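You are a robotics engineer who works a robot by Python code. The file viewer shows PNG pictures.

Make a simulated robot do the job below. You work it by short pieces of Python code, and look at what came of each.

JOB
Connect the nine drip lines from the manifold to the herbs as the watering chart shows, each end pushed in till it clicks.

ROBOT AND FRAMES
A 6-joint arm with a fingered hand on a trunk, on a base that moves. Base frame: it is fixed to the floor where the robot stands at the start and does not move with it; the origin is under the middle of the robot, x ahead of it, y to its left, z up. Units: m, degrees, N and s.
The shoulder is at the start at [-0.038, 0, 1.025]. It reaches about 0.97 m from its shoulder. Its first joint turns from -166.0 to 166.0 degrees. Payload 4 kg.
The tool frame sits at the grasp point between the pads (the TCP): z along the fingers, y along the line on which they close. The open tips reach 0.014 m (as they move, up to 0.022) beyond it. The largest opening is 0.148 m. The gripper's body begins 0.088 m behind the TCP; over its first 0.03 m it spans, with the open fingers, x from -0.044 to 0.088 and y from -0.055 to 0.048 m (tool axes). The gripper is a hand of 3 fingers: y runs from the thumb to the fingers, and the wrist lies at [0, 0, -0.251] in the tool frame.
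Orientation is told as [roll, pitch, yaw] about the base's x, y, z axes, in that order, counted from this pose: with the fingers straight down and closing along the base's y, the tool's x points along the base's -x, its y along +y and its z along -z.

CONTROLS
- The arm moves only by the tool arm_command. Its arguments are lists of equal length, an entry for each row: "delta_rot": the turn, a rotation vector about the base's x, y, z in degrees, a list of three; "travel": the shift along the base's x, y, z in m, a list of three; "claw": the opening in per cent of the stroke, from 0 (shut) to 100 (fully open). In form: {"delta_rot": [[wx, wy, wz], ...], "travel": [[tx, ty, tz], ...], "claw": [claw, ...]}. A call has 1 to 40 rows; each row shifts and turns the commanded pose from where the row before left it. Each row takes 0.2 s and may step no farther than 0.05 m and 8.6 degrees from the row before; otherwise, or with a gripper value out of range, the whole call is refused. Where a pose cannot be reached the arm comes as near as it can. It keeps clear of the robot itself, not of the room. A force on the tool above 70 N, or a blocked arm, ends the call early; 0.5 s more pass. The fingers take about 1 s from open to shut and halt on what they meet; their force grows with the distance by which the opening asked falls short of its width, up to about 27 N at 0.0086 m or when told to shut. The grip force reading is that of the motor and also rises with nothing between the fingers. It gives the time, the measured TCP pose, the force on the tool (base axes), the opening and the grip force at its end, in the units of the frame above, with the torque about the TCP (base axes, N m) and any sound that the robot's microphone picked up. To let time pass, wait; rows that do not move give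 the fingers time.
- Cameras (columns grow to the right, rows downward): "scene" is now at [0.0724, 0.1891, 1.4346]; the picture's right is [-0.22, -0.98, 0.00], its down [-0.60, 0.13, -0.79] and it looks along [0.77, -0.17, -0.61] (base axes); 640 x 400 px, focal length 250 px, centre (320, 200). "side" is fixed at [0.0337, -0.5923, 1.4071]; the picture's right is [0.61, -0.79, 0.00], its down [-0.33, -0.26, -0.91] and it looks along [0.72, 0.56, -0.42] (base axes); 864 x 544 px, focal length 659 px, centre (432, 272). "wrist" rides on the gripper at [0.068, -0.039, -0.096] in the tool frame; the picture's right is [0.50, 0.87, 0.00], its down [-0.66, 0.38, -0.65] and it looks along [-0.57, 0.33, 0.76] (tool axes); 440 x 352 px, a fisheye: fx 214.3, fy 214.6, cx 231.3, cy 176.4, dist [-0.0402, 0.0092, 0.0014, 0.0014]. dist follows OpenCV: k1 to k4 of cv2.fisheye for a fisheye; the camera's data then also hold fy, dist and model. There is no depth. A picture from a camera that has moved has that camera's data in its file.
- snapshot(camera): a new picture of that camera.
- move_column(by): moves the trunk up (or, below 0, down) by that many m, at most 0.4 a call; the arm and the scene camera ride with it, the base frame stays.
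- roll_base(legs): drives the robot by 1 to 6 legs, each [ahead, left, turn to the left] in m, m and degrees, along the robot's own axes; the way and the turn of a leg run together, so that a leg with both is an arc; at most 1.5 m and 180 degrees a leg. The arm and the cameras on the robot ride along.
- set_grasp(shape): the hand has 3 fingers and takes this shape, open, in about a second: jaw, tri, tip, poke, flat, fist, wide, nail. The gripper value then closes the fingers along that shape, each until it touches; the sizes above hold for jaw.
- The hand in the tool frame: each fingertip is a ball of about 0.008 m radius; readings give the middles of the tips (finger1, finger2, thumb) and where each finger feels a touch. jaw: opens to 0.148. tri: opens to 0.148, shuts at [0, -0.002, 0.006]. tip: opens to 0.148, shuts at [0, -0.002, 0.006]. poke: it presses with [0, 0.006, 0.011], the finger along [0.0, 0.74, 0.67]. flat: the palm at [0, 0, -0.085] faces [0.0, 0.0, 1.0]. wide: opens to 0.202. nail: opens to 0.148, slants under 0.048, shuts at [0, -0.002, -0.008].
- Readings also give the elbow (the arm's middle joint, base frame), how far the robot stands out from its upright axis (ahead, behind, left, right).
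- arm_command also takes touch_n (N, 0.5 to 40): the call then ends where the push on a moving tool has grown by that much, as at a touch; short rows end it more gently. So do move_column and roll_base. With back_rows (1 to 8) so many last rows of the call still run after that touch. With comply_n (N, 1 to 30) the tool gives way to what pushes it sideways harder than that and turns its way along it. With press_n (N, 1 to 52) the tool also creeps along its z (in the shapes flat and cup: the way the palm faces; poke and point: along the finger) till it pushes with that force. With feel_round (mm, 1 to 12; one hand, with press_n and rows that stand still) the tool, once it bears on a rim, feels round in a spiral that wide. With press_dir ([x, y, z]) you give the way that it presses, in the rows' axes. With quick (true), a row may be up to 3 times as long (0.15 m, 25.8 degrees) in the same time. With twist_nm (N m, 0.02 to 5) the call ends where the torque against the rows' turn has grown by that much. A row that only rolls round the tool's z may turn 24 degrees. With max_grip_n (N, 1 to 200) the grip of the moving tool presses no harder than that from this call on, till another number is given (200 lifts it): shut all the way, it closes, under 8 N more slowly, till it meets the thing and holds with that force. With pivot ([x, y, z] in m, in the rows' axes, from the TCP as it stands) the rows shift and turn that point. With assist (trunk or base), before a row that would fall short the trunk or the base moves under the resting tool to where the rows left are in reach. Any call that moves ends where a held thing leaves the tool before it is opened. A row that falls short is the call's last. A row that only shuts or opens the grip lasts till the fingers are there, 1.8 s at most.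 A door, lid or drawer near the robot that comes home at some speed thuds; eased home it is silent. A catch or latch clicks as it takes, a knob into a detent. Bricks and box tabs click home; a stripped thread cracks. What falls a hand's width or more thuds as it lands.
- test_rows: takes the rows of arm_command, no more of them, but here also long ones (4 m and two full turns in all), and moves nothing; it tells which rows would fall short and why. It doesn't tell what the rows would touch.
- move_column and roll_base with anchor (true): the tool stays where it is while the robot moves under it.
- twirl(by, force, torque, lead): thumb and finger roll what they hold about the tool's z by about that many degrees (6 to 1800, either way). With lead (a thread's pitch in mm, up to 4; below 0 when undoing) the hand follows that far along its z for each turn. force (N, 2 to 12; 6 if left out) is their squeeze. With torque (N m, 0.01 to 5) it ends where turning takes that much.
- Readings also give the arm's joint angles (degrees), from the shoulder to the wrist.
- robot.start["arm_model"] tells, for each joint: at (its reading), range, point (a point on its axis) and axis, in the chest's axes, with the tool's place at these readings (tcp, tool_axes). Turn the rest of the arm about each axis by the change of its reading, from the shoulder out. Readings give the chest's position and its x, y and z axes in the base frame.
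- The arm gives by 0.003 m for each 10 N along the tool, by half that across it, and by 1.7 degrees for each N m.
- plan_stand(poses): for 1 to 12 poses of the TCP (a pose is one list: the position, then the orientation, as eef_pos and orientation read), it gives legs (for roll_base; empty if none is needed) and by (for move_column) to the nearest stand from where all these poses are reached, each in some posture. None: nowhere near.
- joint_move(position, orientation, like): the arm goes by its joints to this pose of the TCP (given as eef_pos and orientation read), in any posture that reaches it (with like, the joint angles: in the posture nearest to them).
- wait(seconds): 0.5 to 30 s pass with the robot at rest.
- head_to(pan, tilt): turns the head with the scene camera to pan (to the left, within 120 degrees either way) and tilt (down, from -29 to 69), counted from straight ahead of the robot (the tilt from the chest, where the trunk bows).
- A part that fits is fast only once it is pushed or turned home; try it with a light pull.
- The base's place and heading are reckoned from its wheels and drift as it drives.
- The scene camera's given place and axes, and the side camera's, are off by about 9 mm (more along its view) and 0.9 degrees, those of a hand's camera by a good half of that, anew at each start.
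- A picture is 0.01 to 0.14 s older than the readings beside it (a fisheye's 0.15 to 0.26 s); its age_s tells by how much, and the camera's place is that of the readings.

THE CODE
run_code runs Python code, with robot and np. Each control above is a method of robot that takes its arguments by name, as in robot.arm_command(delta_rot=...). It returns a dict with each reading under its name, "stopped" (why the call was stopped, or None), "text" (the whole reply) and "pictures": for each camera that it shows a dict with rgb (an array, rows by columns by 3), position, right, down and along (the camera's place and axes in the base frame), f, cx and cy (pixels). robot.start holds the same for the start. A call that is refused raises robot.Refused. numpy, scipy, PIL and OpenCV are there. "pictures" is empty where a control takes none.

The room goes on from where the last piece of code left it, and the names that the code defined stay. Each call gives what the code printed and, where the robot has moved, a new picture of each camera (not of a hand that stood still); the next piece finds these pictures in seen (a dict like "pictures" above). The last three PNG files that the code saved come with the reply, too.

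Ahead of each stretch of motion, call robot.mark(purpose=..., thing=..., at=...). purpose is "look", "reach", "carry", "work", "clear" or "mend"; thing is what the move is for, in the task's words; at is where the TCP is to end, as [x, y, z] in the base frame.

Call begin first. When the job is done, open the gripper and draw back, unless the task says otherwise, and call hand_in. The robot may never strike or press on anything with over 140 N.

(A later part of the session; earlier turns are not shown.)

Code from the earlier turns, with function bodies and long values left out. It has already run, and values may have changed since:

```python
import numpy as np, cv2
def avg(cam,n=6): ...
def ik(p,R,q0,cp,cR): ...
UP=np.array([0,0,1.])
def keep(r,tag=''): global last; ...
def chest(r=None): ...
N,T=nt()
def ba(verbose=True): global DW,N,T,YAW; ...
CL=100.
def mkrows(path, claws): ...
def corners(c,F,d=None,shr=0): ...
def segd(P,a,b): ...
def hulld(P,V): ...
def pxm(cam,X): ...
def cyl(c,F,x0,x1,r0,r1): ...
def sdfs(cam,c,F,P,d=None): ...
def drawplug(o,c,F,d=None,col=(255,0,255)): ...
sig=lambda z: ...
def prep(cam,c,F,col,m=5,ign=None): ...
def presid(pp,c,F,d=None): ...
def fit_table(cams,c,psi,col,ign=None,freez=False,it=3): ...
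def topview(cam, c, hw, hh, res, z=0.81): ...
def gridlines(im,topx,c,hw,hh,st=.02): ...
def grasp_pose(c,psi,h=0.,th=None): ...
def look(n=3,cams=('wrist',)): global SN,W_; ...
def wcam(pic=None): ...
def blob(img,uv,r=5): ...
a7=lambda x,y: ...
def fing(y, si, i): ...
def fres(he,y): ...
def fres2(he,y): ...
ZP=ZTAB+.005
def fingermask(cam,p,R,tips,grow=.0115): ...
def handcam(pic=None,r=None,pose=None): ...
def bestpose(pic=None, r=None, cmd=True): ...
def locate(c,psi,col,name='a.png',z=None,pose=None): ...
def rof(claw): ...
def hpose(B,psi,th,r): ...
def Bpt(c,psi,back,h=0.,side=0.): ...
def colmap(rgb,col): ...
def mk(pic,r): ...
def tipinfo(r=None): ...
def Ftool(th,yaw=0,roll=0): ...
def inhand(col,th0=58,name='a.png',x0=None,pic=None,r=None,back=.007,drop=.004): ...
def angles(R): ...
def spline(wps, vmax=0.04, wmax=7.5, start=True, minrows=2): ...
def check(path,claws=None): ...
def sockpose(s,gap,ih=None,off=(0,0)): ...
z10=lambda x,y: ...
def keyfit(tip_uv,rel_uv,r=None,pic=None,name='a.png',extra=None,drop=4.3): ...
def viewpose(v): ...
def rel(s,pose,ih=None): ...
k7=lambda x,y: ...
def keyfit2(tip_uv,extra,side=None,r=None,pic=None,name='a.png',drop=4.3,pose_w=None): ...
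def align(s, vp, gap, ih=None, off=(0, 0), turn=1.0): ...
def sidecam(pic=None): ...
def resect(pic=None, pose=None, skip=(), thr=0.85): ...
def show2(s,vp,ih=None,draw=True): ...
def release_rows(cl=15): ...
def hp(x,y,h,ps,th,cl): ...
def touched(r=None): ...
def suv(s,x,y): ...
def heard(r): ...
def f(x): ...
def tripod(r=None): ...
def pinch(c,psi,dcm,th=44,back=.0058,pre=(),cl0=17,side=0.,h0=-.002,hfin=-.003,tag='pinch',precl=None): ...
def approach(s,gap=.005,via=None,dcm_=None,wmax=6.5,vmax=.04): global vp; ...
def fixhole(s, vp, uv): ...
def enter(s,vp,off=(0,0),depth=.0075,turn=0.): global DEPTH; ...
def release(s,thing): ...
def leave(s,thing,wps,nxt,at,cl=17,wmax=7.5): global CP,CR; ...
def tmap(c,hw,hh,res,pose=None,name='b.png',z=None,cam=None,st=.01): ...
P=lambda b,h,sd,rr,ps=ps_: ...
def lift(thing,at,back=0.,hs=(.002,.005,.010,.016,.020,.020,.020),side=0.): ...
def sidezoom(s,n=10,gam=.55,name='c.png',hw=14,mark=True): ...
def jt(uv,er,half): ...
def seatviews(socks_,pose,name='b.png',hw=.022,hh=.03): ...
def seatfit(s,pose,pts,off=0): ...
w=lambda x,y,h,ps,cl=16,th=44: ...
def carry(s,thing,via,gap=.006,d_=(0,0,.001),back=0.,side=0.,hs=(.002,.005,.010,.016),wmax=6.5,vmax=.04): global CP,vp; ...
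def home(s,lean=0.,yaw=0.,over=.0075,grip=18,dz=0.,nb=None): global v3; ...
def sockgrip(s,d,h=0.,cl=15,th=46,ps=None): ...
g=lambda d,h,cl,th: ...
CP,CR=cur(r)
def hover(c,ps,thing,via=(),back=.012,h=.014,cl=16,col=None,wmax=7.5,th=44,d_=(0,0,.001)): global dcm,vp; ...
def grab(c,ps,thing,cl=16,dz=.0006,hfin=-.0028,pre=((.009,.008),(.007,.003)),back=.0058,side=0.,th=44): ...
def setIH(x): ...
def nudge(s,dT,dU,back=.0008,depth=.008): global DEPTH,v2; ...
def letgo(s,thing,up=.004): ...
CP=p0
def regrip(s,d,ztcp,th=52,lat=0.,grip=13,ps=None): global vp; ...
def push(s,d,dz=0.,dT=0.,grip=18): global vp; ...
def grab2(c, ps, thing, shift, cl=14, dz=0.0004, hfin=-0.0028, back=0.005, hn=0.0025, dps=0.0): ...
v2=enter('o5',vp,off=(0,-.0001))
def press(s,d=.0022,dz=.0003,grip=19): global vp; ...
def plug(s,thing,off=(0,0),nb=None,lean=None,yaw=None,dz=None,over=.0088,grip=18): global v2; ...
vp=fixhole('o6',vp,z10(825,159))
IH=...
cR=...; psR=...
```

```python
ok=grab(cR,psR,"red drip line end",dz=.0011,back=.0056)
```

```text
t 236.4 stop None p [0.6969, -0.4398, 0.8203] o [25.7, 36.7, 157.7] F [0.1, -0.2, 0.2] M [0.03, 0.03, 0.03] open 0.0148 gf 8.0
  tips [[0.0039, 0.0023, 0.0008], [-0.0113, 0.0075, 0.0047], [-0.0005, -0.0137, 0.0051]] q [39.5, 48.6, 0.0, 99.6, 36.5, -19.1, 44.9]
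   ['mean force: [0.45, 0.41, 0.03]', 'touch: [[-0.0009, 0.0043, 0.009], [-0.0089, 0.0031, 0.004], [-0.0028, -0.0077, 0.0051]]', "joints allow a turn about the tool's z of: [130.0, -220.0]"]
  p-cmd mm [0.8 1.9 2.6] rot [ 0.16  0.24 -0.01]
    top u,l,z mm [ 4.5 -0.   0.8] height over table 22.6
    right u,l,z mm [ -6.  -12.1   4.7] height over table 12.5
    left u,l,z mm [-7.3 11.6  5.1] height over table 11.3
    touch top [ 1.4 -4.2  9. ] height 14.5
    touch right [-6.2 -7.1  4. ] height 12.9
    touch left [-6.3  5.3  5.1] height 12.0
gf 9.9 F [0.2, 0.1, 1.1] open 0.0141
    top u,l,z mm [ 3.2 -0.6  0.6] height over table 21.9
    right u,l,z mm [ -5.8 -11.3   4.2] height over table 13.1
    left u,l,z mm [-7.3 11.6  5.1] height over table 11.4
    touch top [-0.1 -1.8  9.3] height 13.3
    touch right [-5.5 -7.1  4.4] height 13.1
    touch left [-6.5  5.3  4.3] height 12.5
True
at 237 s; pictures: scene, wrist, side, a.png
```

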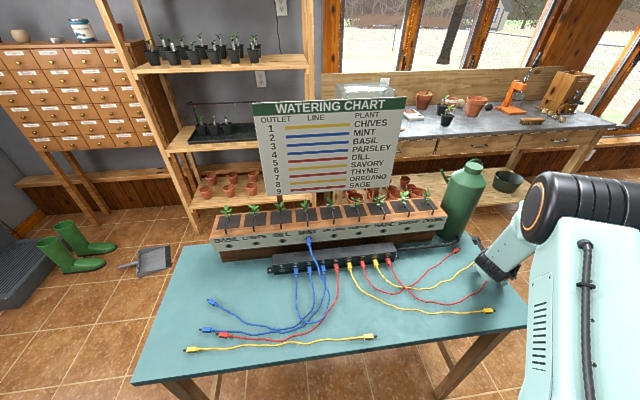

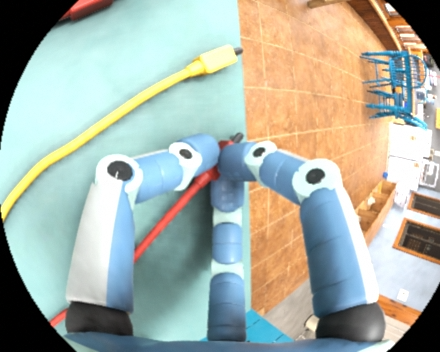

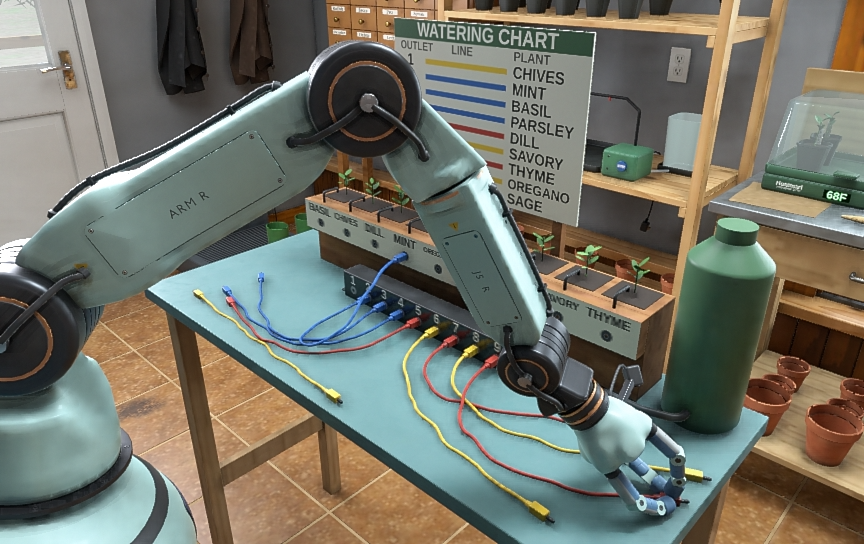

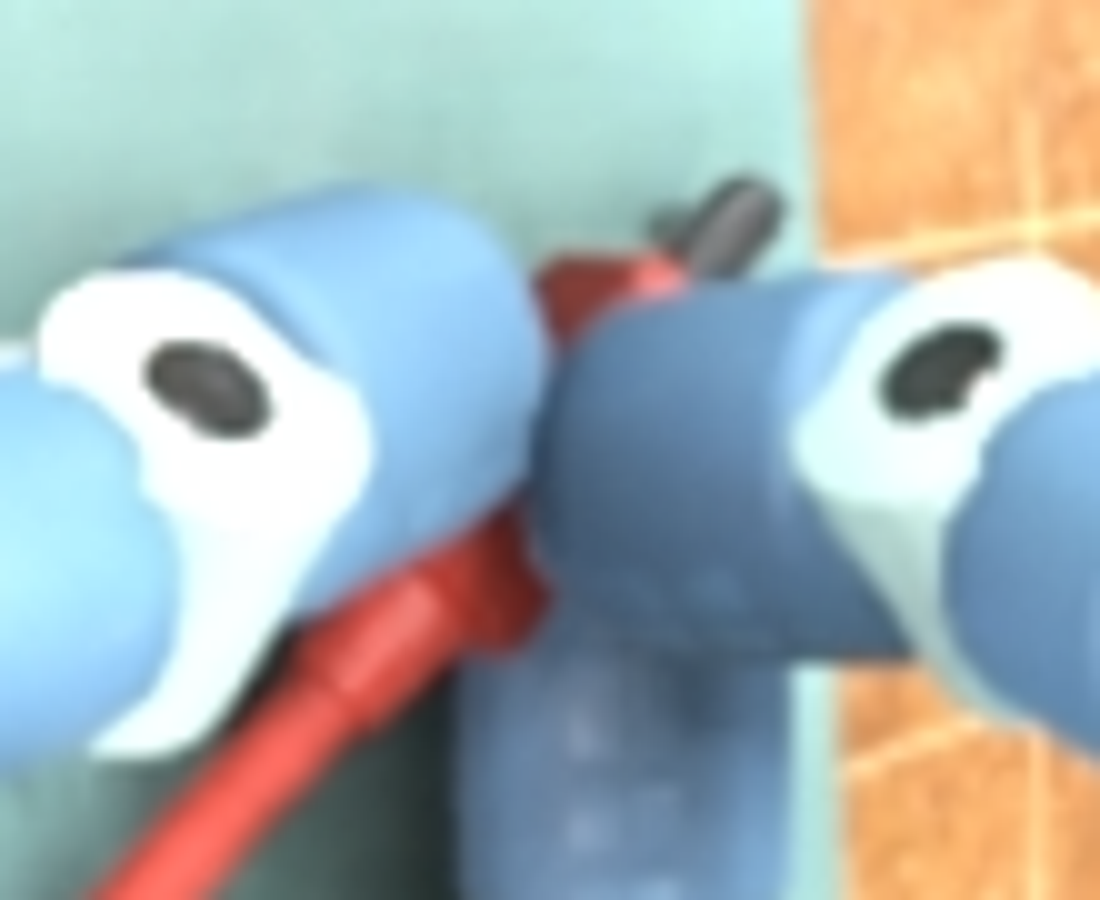

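```python
_check0=check
def check(path,claws=None):
    r=robot.test_rows(**mkrows(path,claws or [CL]*len(path))); print(len(path),'rows:',r['text'].split('\n')[0][:200])
    q=np.array(last['joint angles'],float); Qs=[q]
    for p,R in path: q,e=ik(p,R,q,*chest()); Qs.append(q)
    Qs=np.array(Qs); st=np.abs(np.diff(Qs,axis=0)).max(0); print('  qmin',np.round(Qs.min(0)),'qmax',np.round(Qs.max(0)),'max step',np.round(st))
    assert 'every row is in reach' in r['text'] and Qs[:,5].max()<-7 and st.max()<30 and abs(Qs[:,4]).max()<160,'path not good'
IH=keyfit2(z10(746,211),[((1,1,1),z10(660,266)),((1,1,-1),z10(560,264)),((-1,-1,1),z10(505,645)),((-1,1,1),z10(425,562))],name='c.png',drop=5.5)
x=IH['x'].copy(); IH=setIH([44.5,x[1]*.6,0,x[3],-1,-5.8])
carry('sage',"red drip line to SAGE",lambda pg,ps,th:[(np.array([.705,-.385,.862]),-40,48),(np.array([.735,-.26,.905]),-18,50),(np.array([.785,-.135,.922]),ps-2,th+1)],back=.004,d_=(0,-.0005,.0005))
```

```text
in hand: th,yaw,roll,fwd,left,up [43.5  1.6  1.9  6.2 -0.9 -5. ] sd [1.4 1.1 3.5 0.4 0.4 0.8] res [-0.3  0.2  0.1  0.   0.3 -1.4  0.9  1.7 -1.  -1.3 -0.3  0.3  0.2 -0.1 -0.4  0.4] tip u,l,z [11.1  0.2 28.3]
19 rows: every row is in reach
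  qmin [ 17.  27.   0. 100. -30. -35.  44.] qmax [ 42.  49.   0. 124.  37. -18.  82.] max step [ 4.  3.  0.  3. 12.  4.  8.]
t 241.6 stop None p [0.8298, -0.1039, 0.9209] o [26.4, 37.2, -147.4] F [-0.2, 0.8, 0.1] M [0.0, -0.02, 0.03] open 0.0134 gf 10.3
  tips [[0.0016, 0.0011, -0.001], [-0.0107, 0.0064, 0.0044], [-0.0005, -0.0137, 0.0051]] q [16.3, 29.0, 0.0, 115.0, -26.6, -18.1, 80.3]
   ['mean force: [0.68, -0.33, -0.34]', 'touch: [[-0.0041, 0.0022, 0.0053], [-0.0085, 0.0017, 0.0047], [-0.0025, -0.0094, 0.0045]]', "joints allow a turn about the tool's z of: [90.0, -250.0]"]
  p-cmd mm [-0.2  1.2 -0.2] rot [-0.25  0.05 -0.22]
    top u,l,z mm [ 1.9 -0.2 -1. ] height over table 122.7
    right u,l,z mm [ -6.1 -10.9   4.4] height over table 113.3
    left u,l,z mm [-7.3 11.6  5.1] height over table 111.8
    touch top [-2.5 -4.   5.3] height 115.1
    touch right [-6.5 -5.7  4.7] height 112.7
    touch left [-6.9  6.9  4.5] height 112.5
rings ['pars', 'sage'] corr [ 0.03 -0.    0.01 -1.07  0.79  0.33] rms 0.58
sage tip: gap 7.9 right -1.5 up 1.5 mm; axis right 0.2 up 0.0 deg
wrist origin (185, 95) x10; side origin (np.int64(483), np.int64(278)) x20 from column 900
at 243 s; pictures: scene, wrist, side, b.png, a.png, c.png
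```

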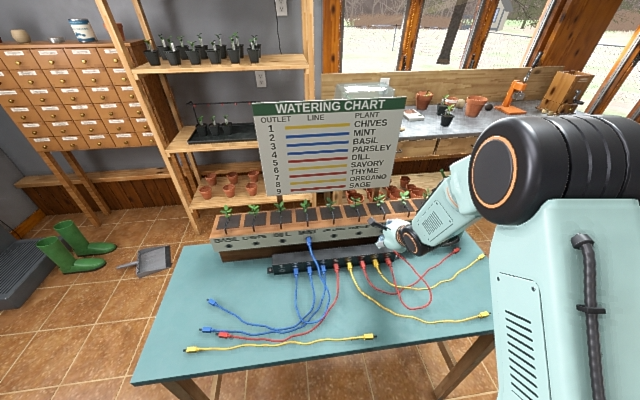

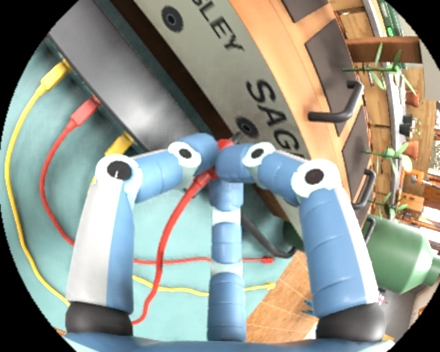

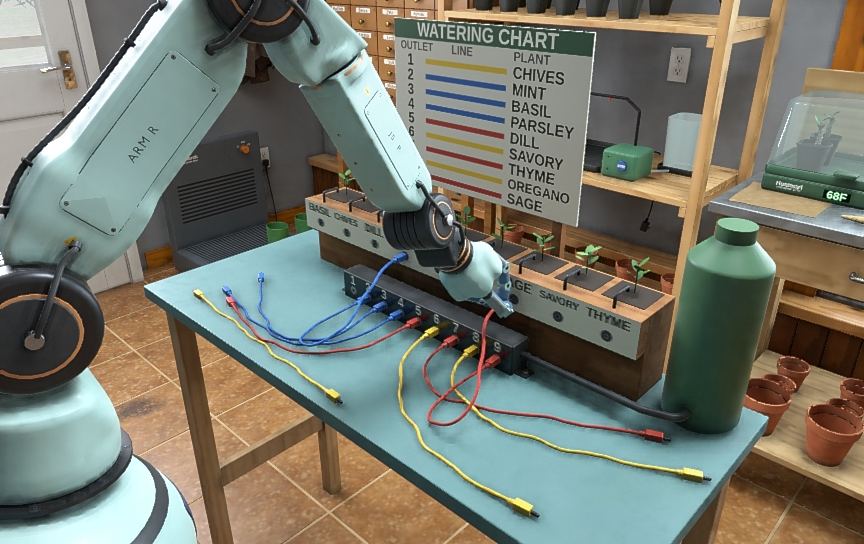

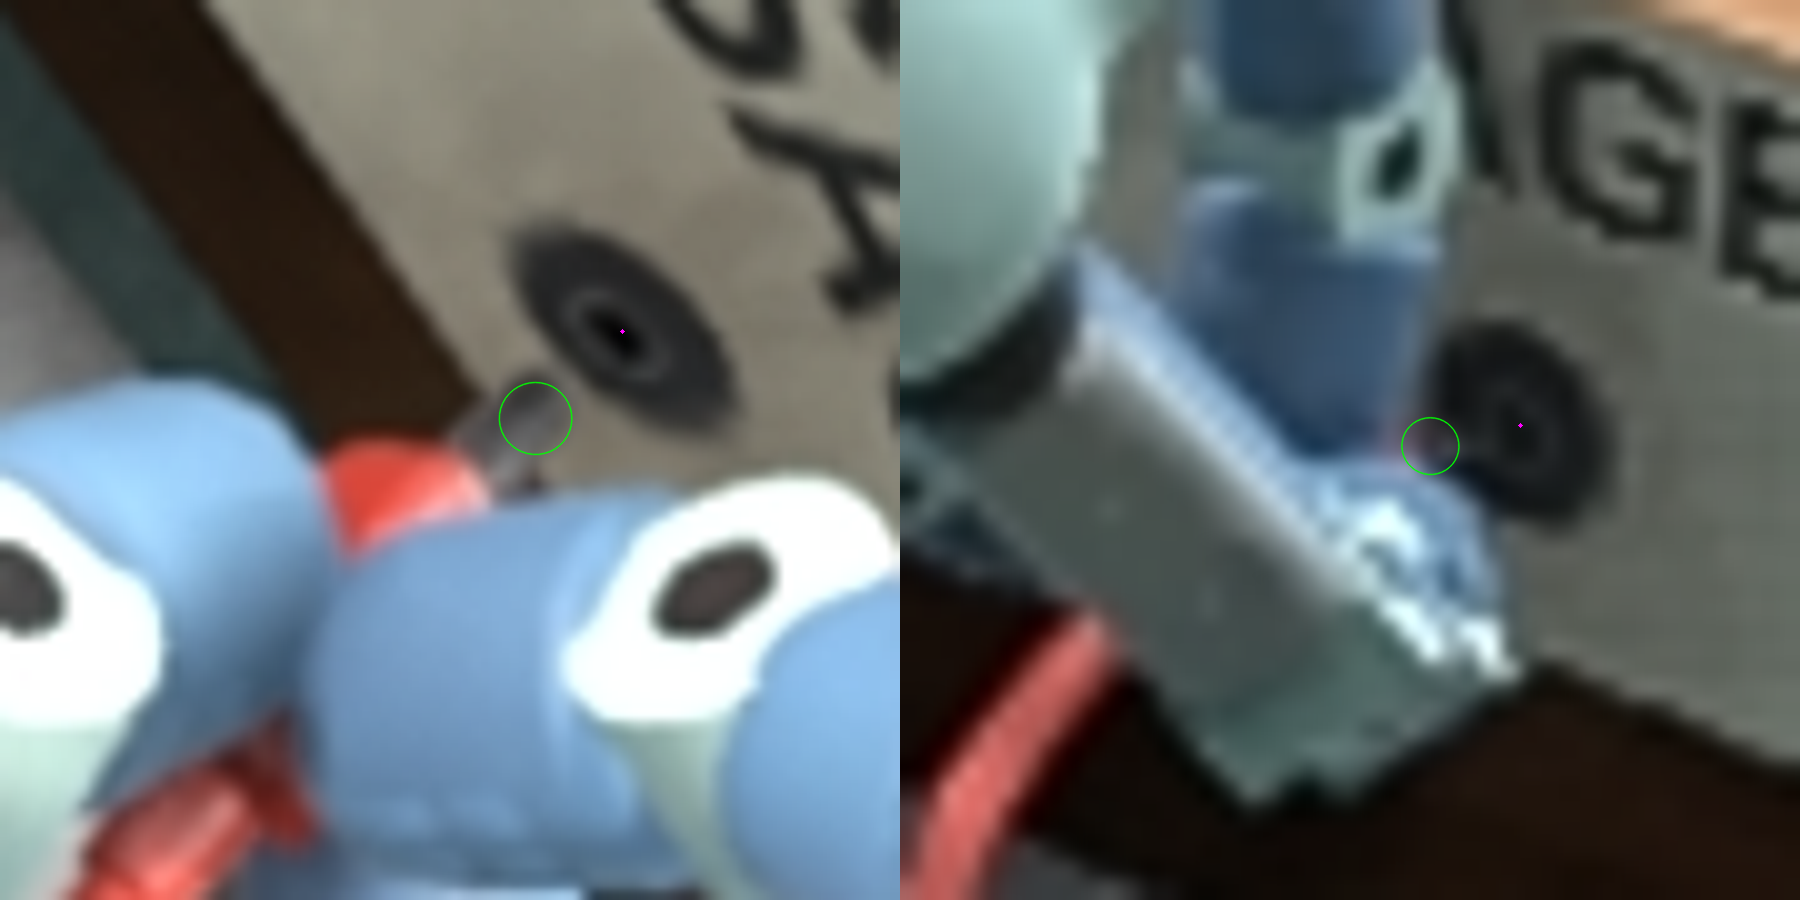

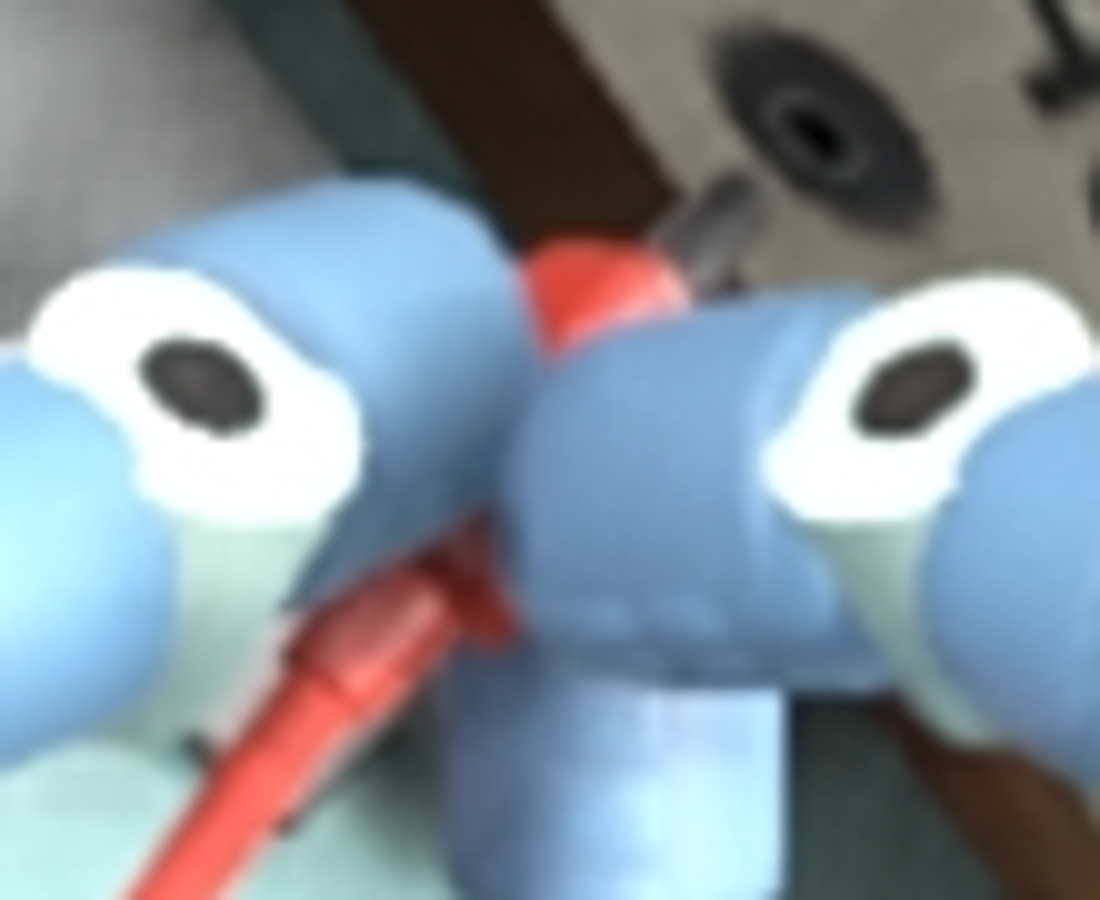

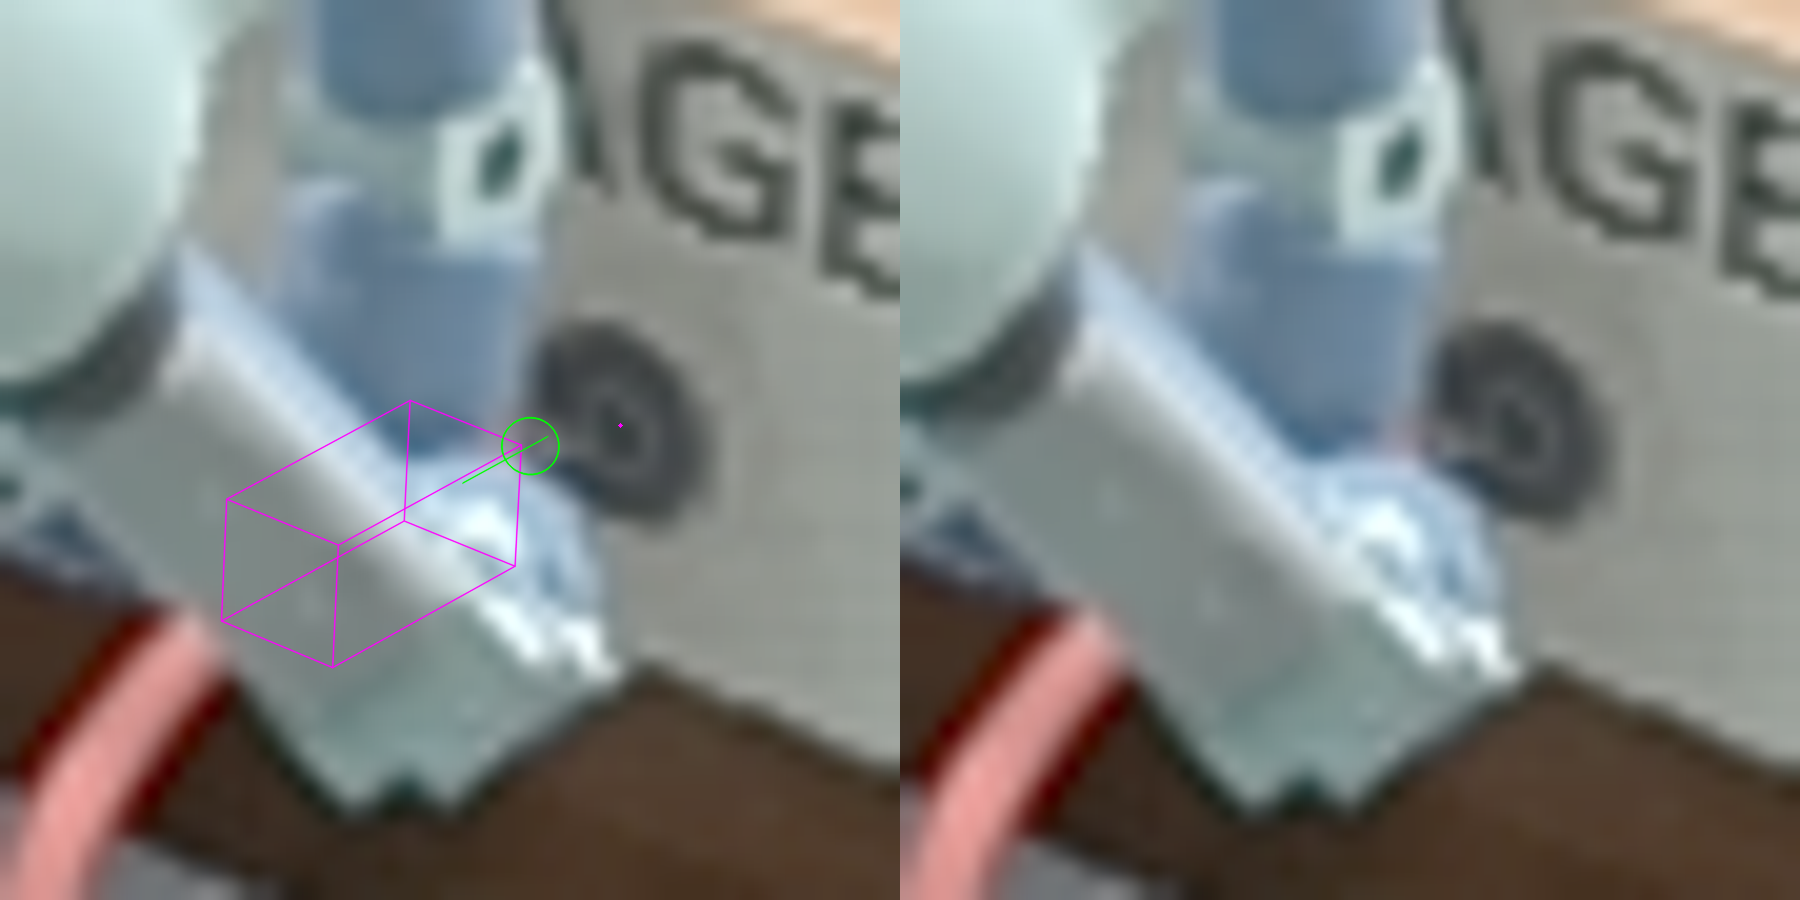

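```python
vp=fixhole('sage',vp,z10(818,133))
IH=keyfit2(z10(735,207),[((1,1,1),z10(648,257)),((1,1,-1),z10(552,251)),((-1,-1,1),z10(497,643)),((-1,1,1),z10(412,560))],side=suv('sage',1446,438),pose_w=vp,drop=5.8,name='c.png')
rel('sage',vp)
h=plug('sage',"red drip line into SAGE",off=(0,.0002))
```

```text
hole shift mm [ 0.24 -0.08  0.2 ]
in hand: th,yaw,roll,fwd,left,up [43.6  1.5  1.1  6.5 -1.1 -6.1] sd [1.4 1.  3.5 0.3 0.4 0.7] res [ 0.   0.3 -1.7  0.2  0.2  0.3  0.3 -0.4  0.8  1.  -0.6 -2.1 -0.3  0.3  0.1 -0.1 -0.8 -0.2] tip u,l,z [10.4  0.2 29.5]
sage tip: gap 7.2 right -2.0 up 1.7 mm; axis right -0.3 up 0.9 deg
t 245.0 stop stopped in row 6: the force on the tool changed by as much as was asked; the commanded pose now lies on the row's line, as far along as the tool got p [0.8419, -0.107, 0.9206] o [26.4, 37.3, -147.4] F [1.7, 0.4, 1.1] M [0.02, -0.01, 0.01] open 0.0145 gf 10.2
  tips [[0.0016, 0.0011, -0.0005], [-0.0107, 0.0064, 0.0044], [-0.0005, -0.0137, 0.0051]] q [16.3, 30.3, 0.0, 112.7, -28.0, -17.2, 81.8]
   ['touch: [[-0.0024, 0.0015, 0.0081], [-0.0089, 0.0019, 0.0036], [-0.0022, -0.0094, 0.0048]]', "joints allow a turn about the tool's z of: [90.0, -250.0]", "stopped in row 6: the force on the tool changed by as much as was asked; the commanded pose now lies on the row's line, as far along as the tool got"]
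  p-cmd mm [-2.6  1.4  1. ] rot [-0.2  -0.04 -0.22]
    top u,l,z mm [ 1.9 -0.2 -0.5] height over table 122.0
    right u,l,z mm [ -6.1 -10.9   4.4] height over table 112.9
    left u,l,z mm [-7.3 11.6  5.1] height over table 111.5
    touch top [-1.3 -2.5  8.1] height 113.6
    touch right [-6.8 -6.1  3.6] height 113.0
    touch left [-6.6  7.   4.8] height 112.2
rings ['pars', 'savory'] corr [-0.02  0.02  0.09 -1.4   0.54 -1.1 ] rms 0.77
sage tip: gap -4.2 right -0.1 up -0.7 mm; axis right -0.4 up 0.9 deg
tips over axis 5.0 mm; lean 0.4 yaw -0.3 dz 0.4
t 246.9 stop None p [0.8511, -0.1072, 0.9225] o [26.2, 36.9, -147.6] F [-13.8, 0.6, 4.0] M [0.0, 0.06, 0.09] open 0.0145 gf 18.2
  tips [[0.0009, -0.0008, -0.0012], [-0.0123, 0.0054, 0.0034], [-0.0005, -0.0137, 0.0051]] q [16.0, 31.1, 0.0, 110.3, -30.5, -15.4, 84.5]
   ['touch: [[-0.0026, -0.0044, 0.0064], [-0.0087, 0.001, 0.004], [-0.0017, -0.0097, 0.0043]]', "joints allow a turn about the tool's z of: [90.0, -260.0]", 'heard: snap']
  p-cmd mm [-6.4  1.2  1.6] rot [-0.04  0.79  0.19]
    top u,l,z mm [ 0.4  1.1 -1.2] height over table 123.3
    right u,l,z mm [ -8.  -10.8   3.4] height over table 114.3
    left u,l,z mm [-7.3 11.6  5.1] height over table 113.4
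    touch top [-4.5  2.5  6.4] height 114.5
    touch right [-7.  -5.2  4. ] height 114.5
    touch left [-6.3  7.6  4.3] height 114.7
HEARD snap
rings [] corr [0. 0. 0. 0. 0. 0.] rms 0.0
sage tip: gap -15.0 right 0.0 up 2.0 mm; axis right -0.3 up 0.6 deg
at 247 s; pictures: scene, wrist, side, c.png, a.png, b.png
```

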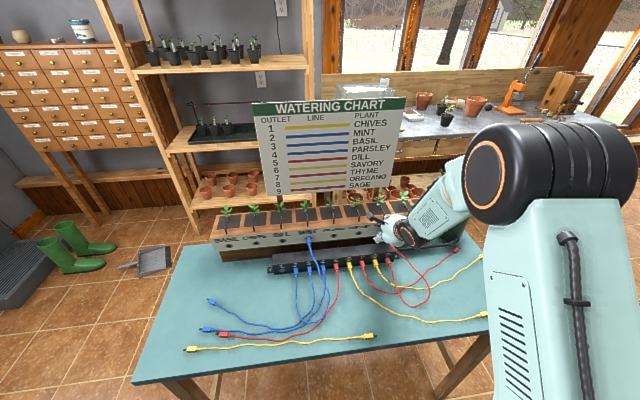

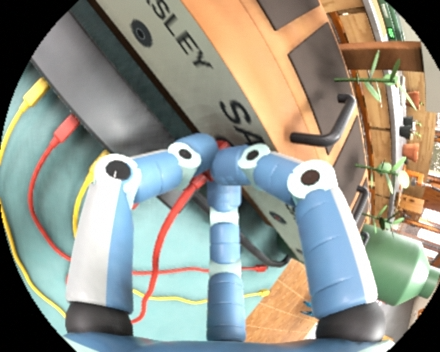

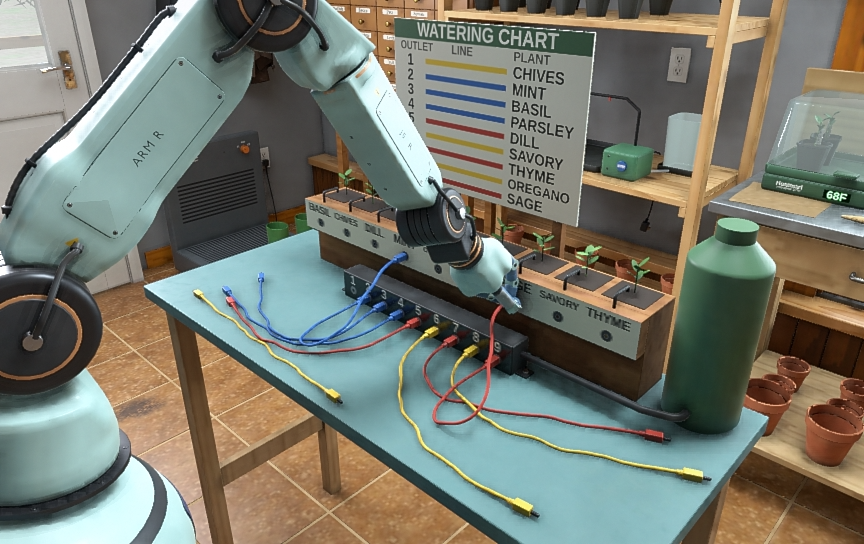

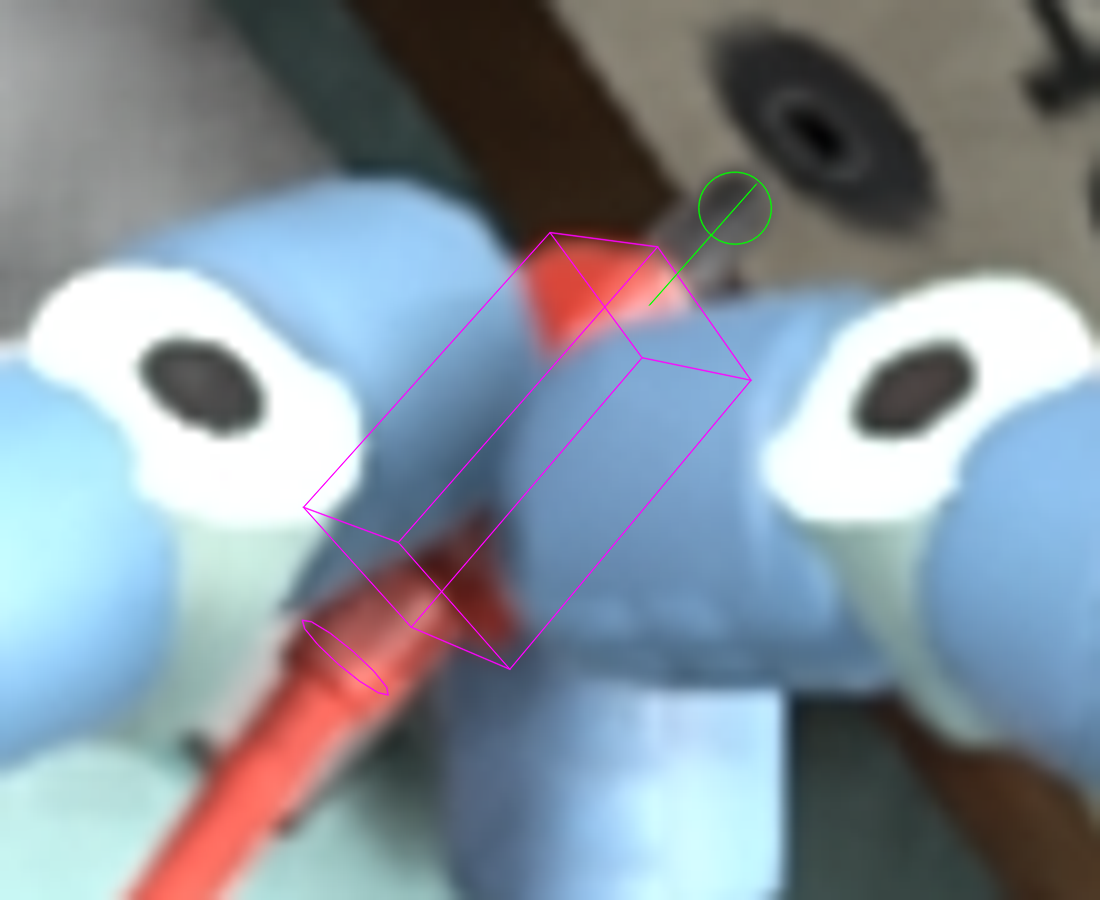

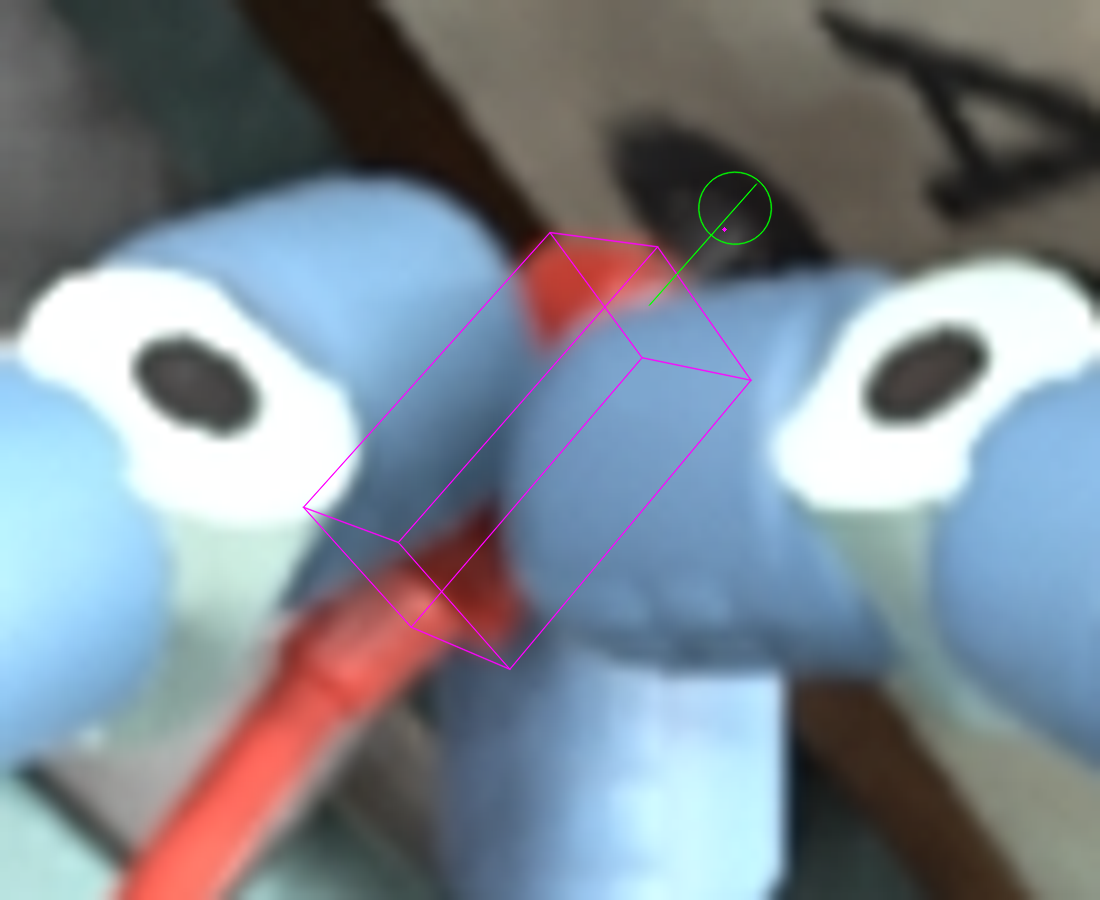

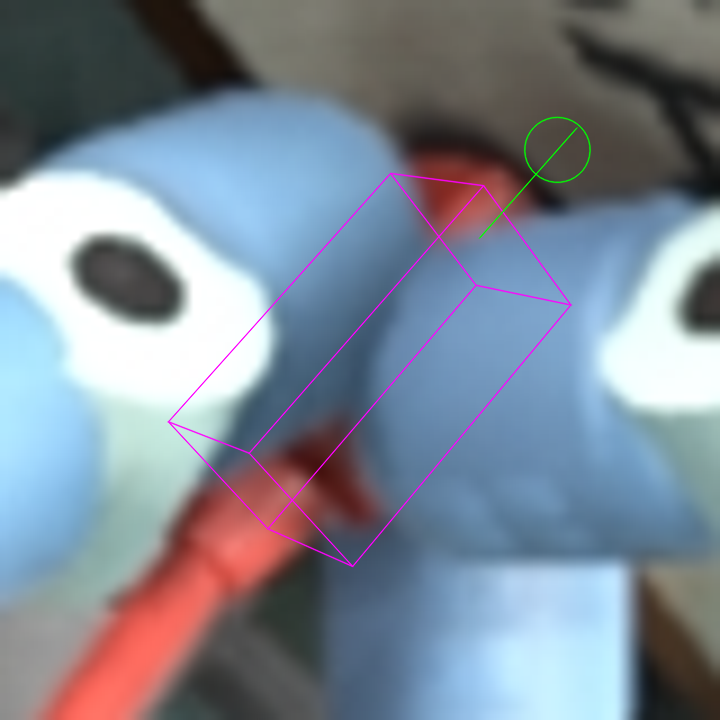

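```python
import inspect
from PIL import Image
r=robot.snapshot(camera='side'); Image.fromarray(r['pictures']['side']['rgb']).resize((1728,1088),Image.LANCZOS).save('a.png')
r=robot.snapshot(camera='scene'); Image.fromarray(r['pictures']['scene']['rgb']).resize((1600,1000),Image.LANCZOS).save('b.png')
print(r['text'])
```

```text
taken
at 247 s; pictures: a.png, b.png
```

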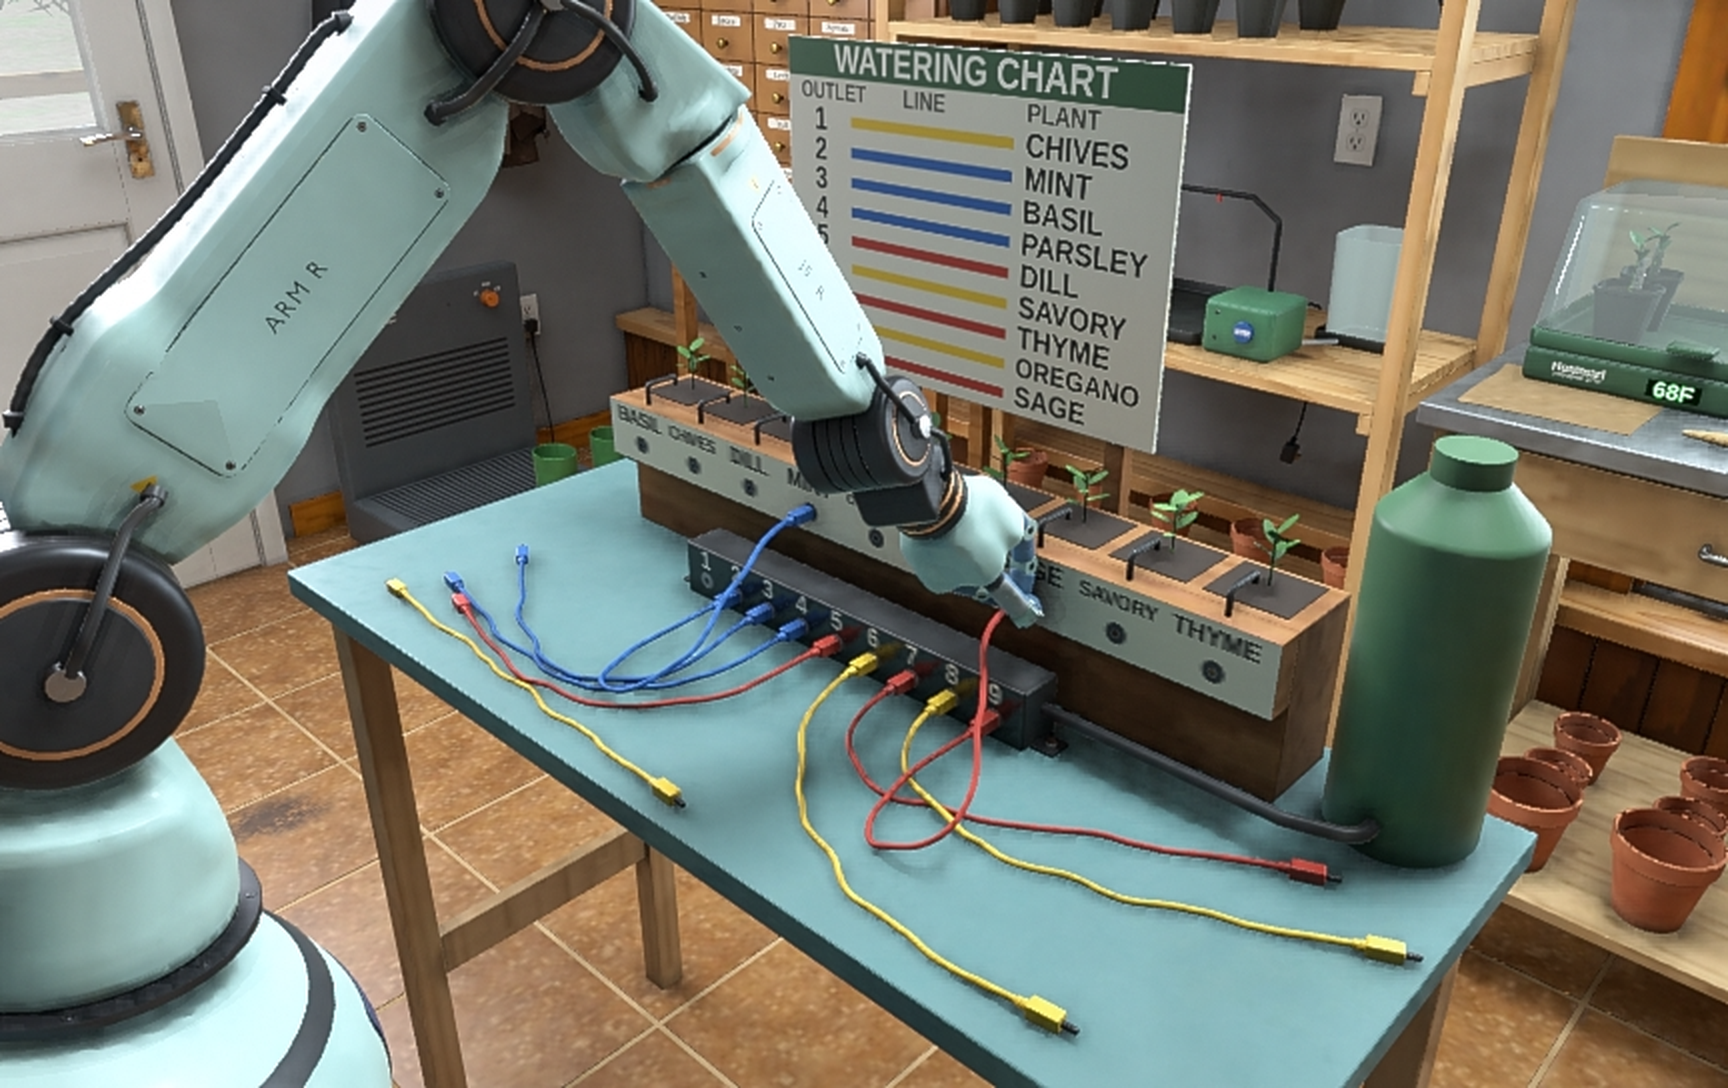

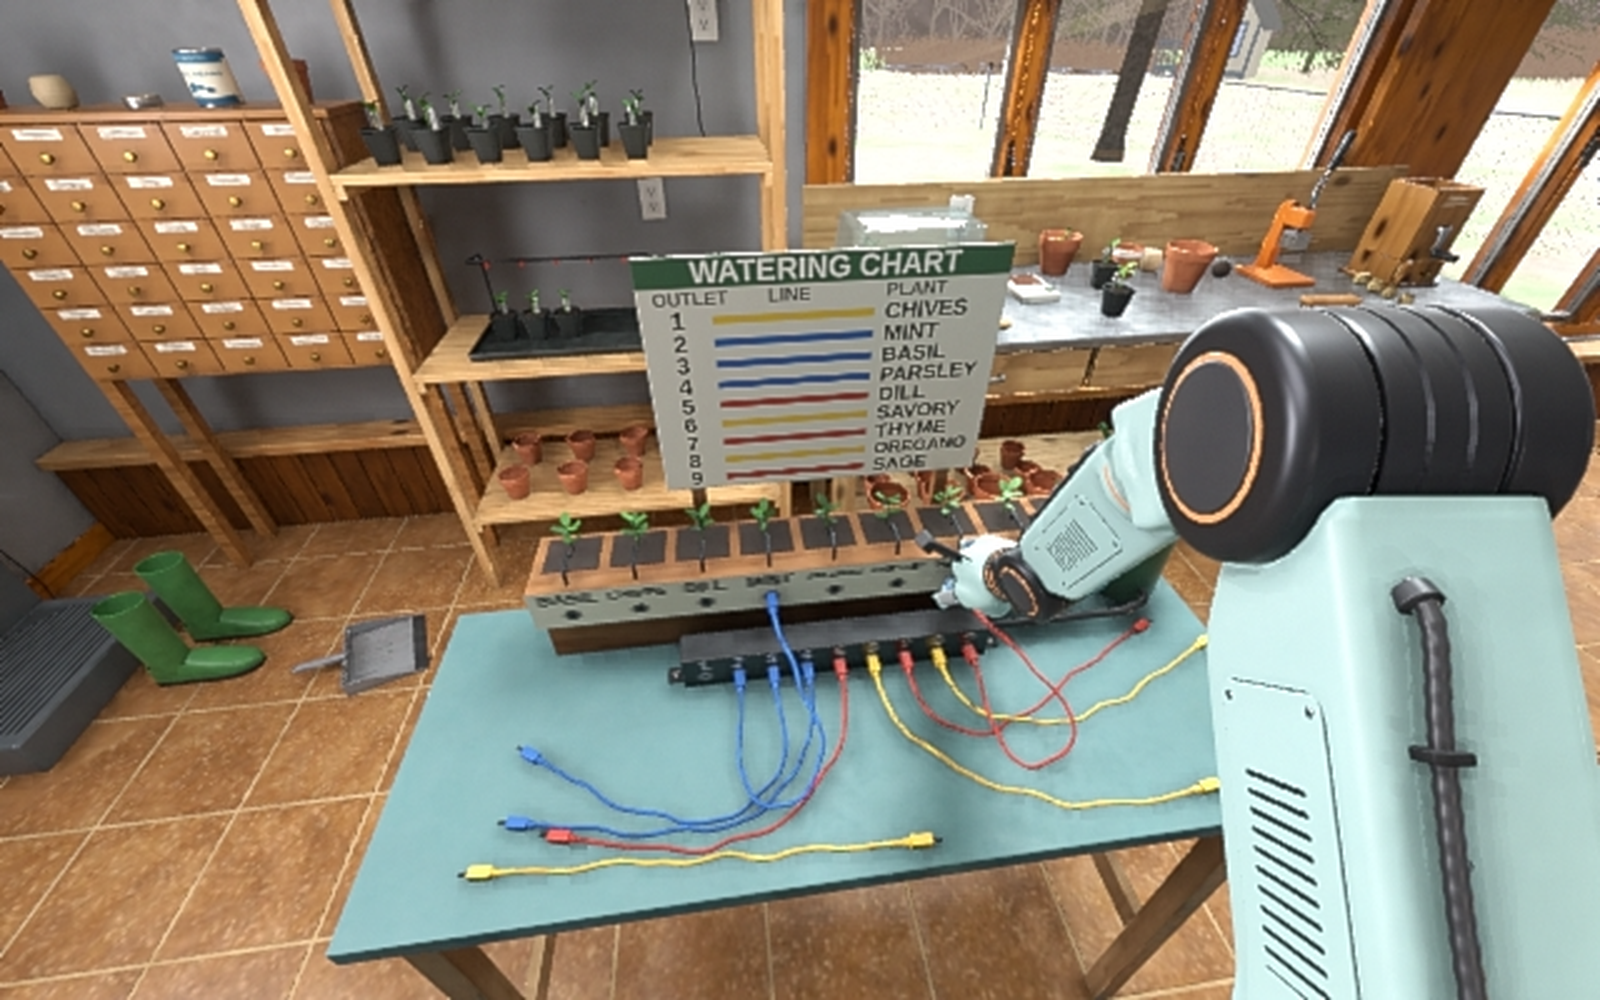

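```python
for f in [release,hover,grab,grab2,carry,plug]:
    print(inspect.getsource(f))
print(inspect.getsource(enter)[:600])
tmap((0.70,-0.2,0),.22,.3,2500,cam=sidecam(avg('side',3)),name='a.png',st=.02)
```

```text
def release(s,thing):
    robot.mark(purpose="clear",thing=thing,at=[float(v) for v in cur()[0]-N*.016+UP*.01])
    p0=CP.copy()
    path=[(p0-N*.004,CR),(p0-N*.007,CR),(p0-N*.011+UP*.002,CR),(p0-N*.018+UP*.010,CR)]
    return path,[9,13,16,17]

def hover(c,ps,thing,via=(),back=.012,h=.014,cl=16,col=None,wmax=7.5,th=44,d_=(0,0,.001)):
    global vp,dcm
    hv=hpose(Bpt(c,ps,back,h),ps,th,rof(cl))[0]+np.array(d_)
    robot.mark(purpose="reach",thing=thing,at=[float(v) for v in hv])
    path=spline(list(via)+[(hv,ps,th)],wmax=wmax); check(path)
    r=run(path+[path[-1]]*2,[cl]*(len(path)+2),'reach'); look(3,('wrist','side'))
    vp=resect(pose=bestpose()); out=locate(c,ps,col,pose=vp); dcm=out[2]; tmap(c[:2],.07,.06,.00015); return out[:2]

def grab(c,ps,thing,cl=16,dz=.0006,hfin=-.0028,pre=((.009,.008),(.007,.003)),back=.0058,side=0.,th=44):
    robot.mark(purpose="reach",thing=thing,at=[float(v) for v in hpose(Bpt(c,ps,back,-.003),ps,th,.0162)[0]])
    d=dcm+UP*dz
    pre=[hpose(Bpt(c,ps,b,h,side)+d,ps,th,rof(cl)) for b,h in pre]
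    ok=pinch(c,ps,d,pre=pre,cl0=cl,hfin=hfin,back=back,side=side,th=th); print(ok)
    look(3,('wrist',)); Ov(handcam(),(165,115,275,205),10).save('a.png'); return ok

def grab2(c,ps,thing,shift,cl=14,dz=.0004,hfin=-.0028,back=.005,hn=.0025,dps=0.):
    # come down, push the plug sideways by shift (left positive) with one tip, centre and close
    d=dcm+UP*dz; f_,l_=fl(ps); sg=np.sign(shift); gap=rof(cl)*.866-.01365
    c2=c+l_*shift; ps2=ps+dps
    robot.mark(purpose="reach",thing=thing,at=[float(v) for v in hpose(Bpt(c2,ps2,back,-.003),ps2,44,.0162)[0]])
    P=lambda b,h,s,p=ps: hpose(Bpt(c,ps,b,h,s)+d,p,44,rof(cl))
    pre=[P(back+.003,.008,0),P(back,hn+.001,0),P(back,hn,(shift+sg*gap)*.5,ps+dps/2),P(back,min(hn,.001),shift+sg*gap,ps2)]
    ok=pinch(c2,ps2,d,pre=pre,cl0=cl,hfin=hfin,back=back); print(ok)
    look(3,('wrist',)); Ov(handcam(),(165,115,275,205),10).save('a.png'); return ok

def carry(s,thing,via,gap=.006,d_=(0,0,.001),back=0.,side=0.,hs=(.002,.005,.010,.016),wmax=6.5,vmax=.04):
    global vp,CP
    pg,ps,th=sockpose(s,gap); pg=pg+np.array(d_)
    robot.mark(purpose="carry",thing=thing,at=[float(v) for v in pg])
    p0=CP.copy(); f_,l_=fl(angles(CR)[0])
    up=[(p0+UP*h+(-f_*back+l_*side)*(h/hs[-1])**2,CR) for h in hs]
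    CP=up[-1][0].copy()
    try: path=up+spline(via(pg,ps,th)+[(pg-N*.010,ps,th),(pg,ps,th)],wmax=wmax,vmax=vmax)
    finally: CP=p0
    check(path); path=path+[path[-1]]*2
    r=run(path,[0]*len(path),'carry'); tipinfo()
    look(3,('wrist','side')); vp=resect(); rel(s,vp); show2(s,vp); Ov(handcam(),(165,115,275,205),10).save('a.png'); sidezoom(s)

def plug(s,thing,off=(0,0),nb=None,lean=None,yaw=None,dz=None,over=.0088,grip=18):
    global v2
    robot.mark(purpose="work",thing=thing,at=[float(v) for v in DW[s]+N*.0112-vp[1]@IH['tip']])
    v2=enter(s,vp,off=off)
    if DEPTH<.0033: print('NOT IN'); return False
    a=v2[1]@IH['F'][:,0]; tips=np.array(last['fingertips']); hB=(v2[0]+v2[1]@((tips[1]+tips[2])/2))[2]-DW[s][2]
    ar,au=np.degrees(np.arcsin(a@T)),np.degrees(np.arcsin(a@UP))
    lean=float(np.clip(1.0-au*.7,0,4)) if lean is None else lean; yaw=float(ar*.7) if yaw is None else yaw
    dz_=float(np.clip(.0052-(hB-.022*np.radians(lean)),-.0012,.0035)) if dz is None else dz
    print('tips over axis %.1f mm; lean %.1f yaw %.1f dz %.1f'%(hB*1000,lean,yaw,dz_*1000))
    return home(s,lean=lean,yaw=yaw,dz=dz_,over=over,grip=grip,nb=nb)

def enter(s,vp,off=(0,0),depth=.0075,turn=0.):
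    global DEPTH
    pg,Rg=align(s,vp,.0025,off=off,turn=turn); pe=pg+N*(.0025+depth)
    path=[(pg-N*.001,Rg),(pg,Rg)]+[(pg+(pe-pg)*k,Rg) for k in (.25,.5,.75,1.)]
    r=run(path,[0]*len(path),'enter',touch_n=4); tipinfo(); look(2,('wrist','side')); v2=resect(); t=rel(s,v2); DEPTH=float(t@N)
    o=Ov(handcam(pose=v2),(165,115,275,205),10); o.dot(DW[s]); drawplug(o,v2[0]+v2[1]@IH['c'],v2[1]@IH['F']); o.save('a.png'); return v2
at 247 s; pictures: none, as the robot has not moved
```

```python
tmap((0.70,-0.2),.22,.3,.0005,cam=sidecam(avg('side',3)),name='a.png',st=.02)
print(CP,angles(CR),last['joint angles'])
```

```text
[ 0.8575 -0.1084  0.9209] (np.float64(-6.985930595487828), np.float64(44.92930471912226)) [16.0, 31.1, 0.0, 110.3, -30.5, -15.4, 84.5]
at 247 s; pictures: a.png
```

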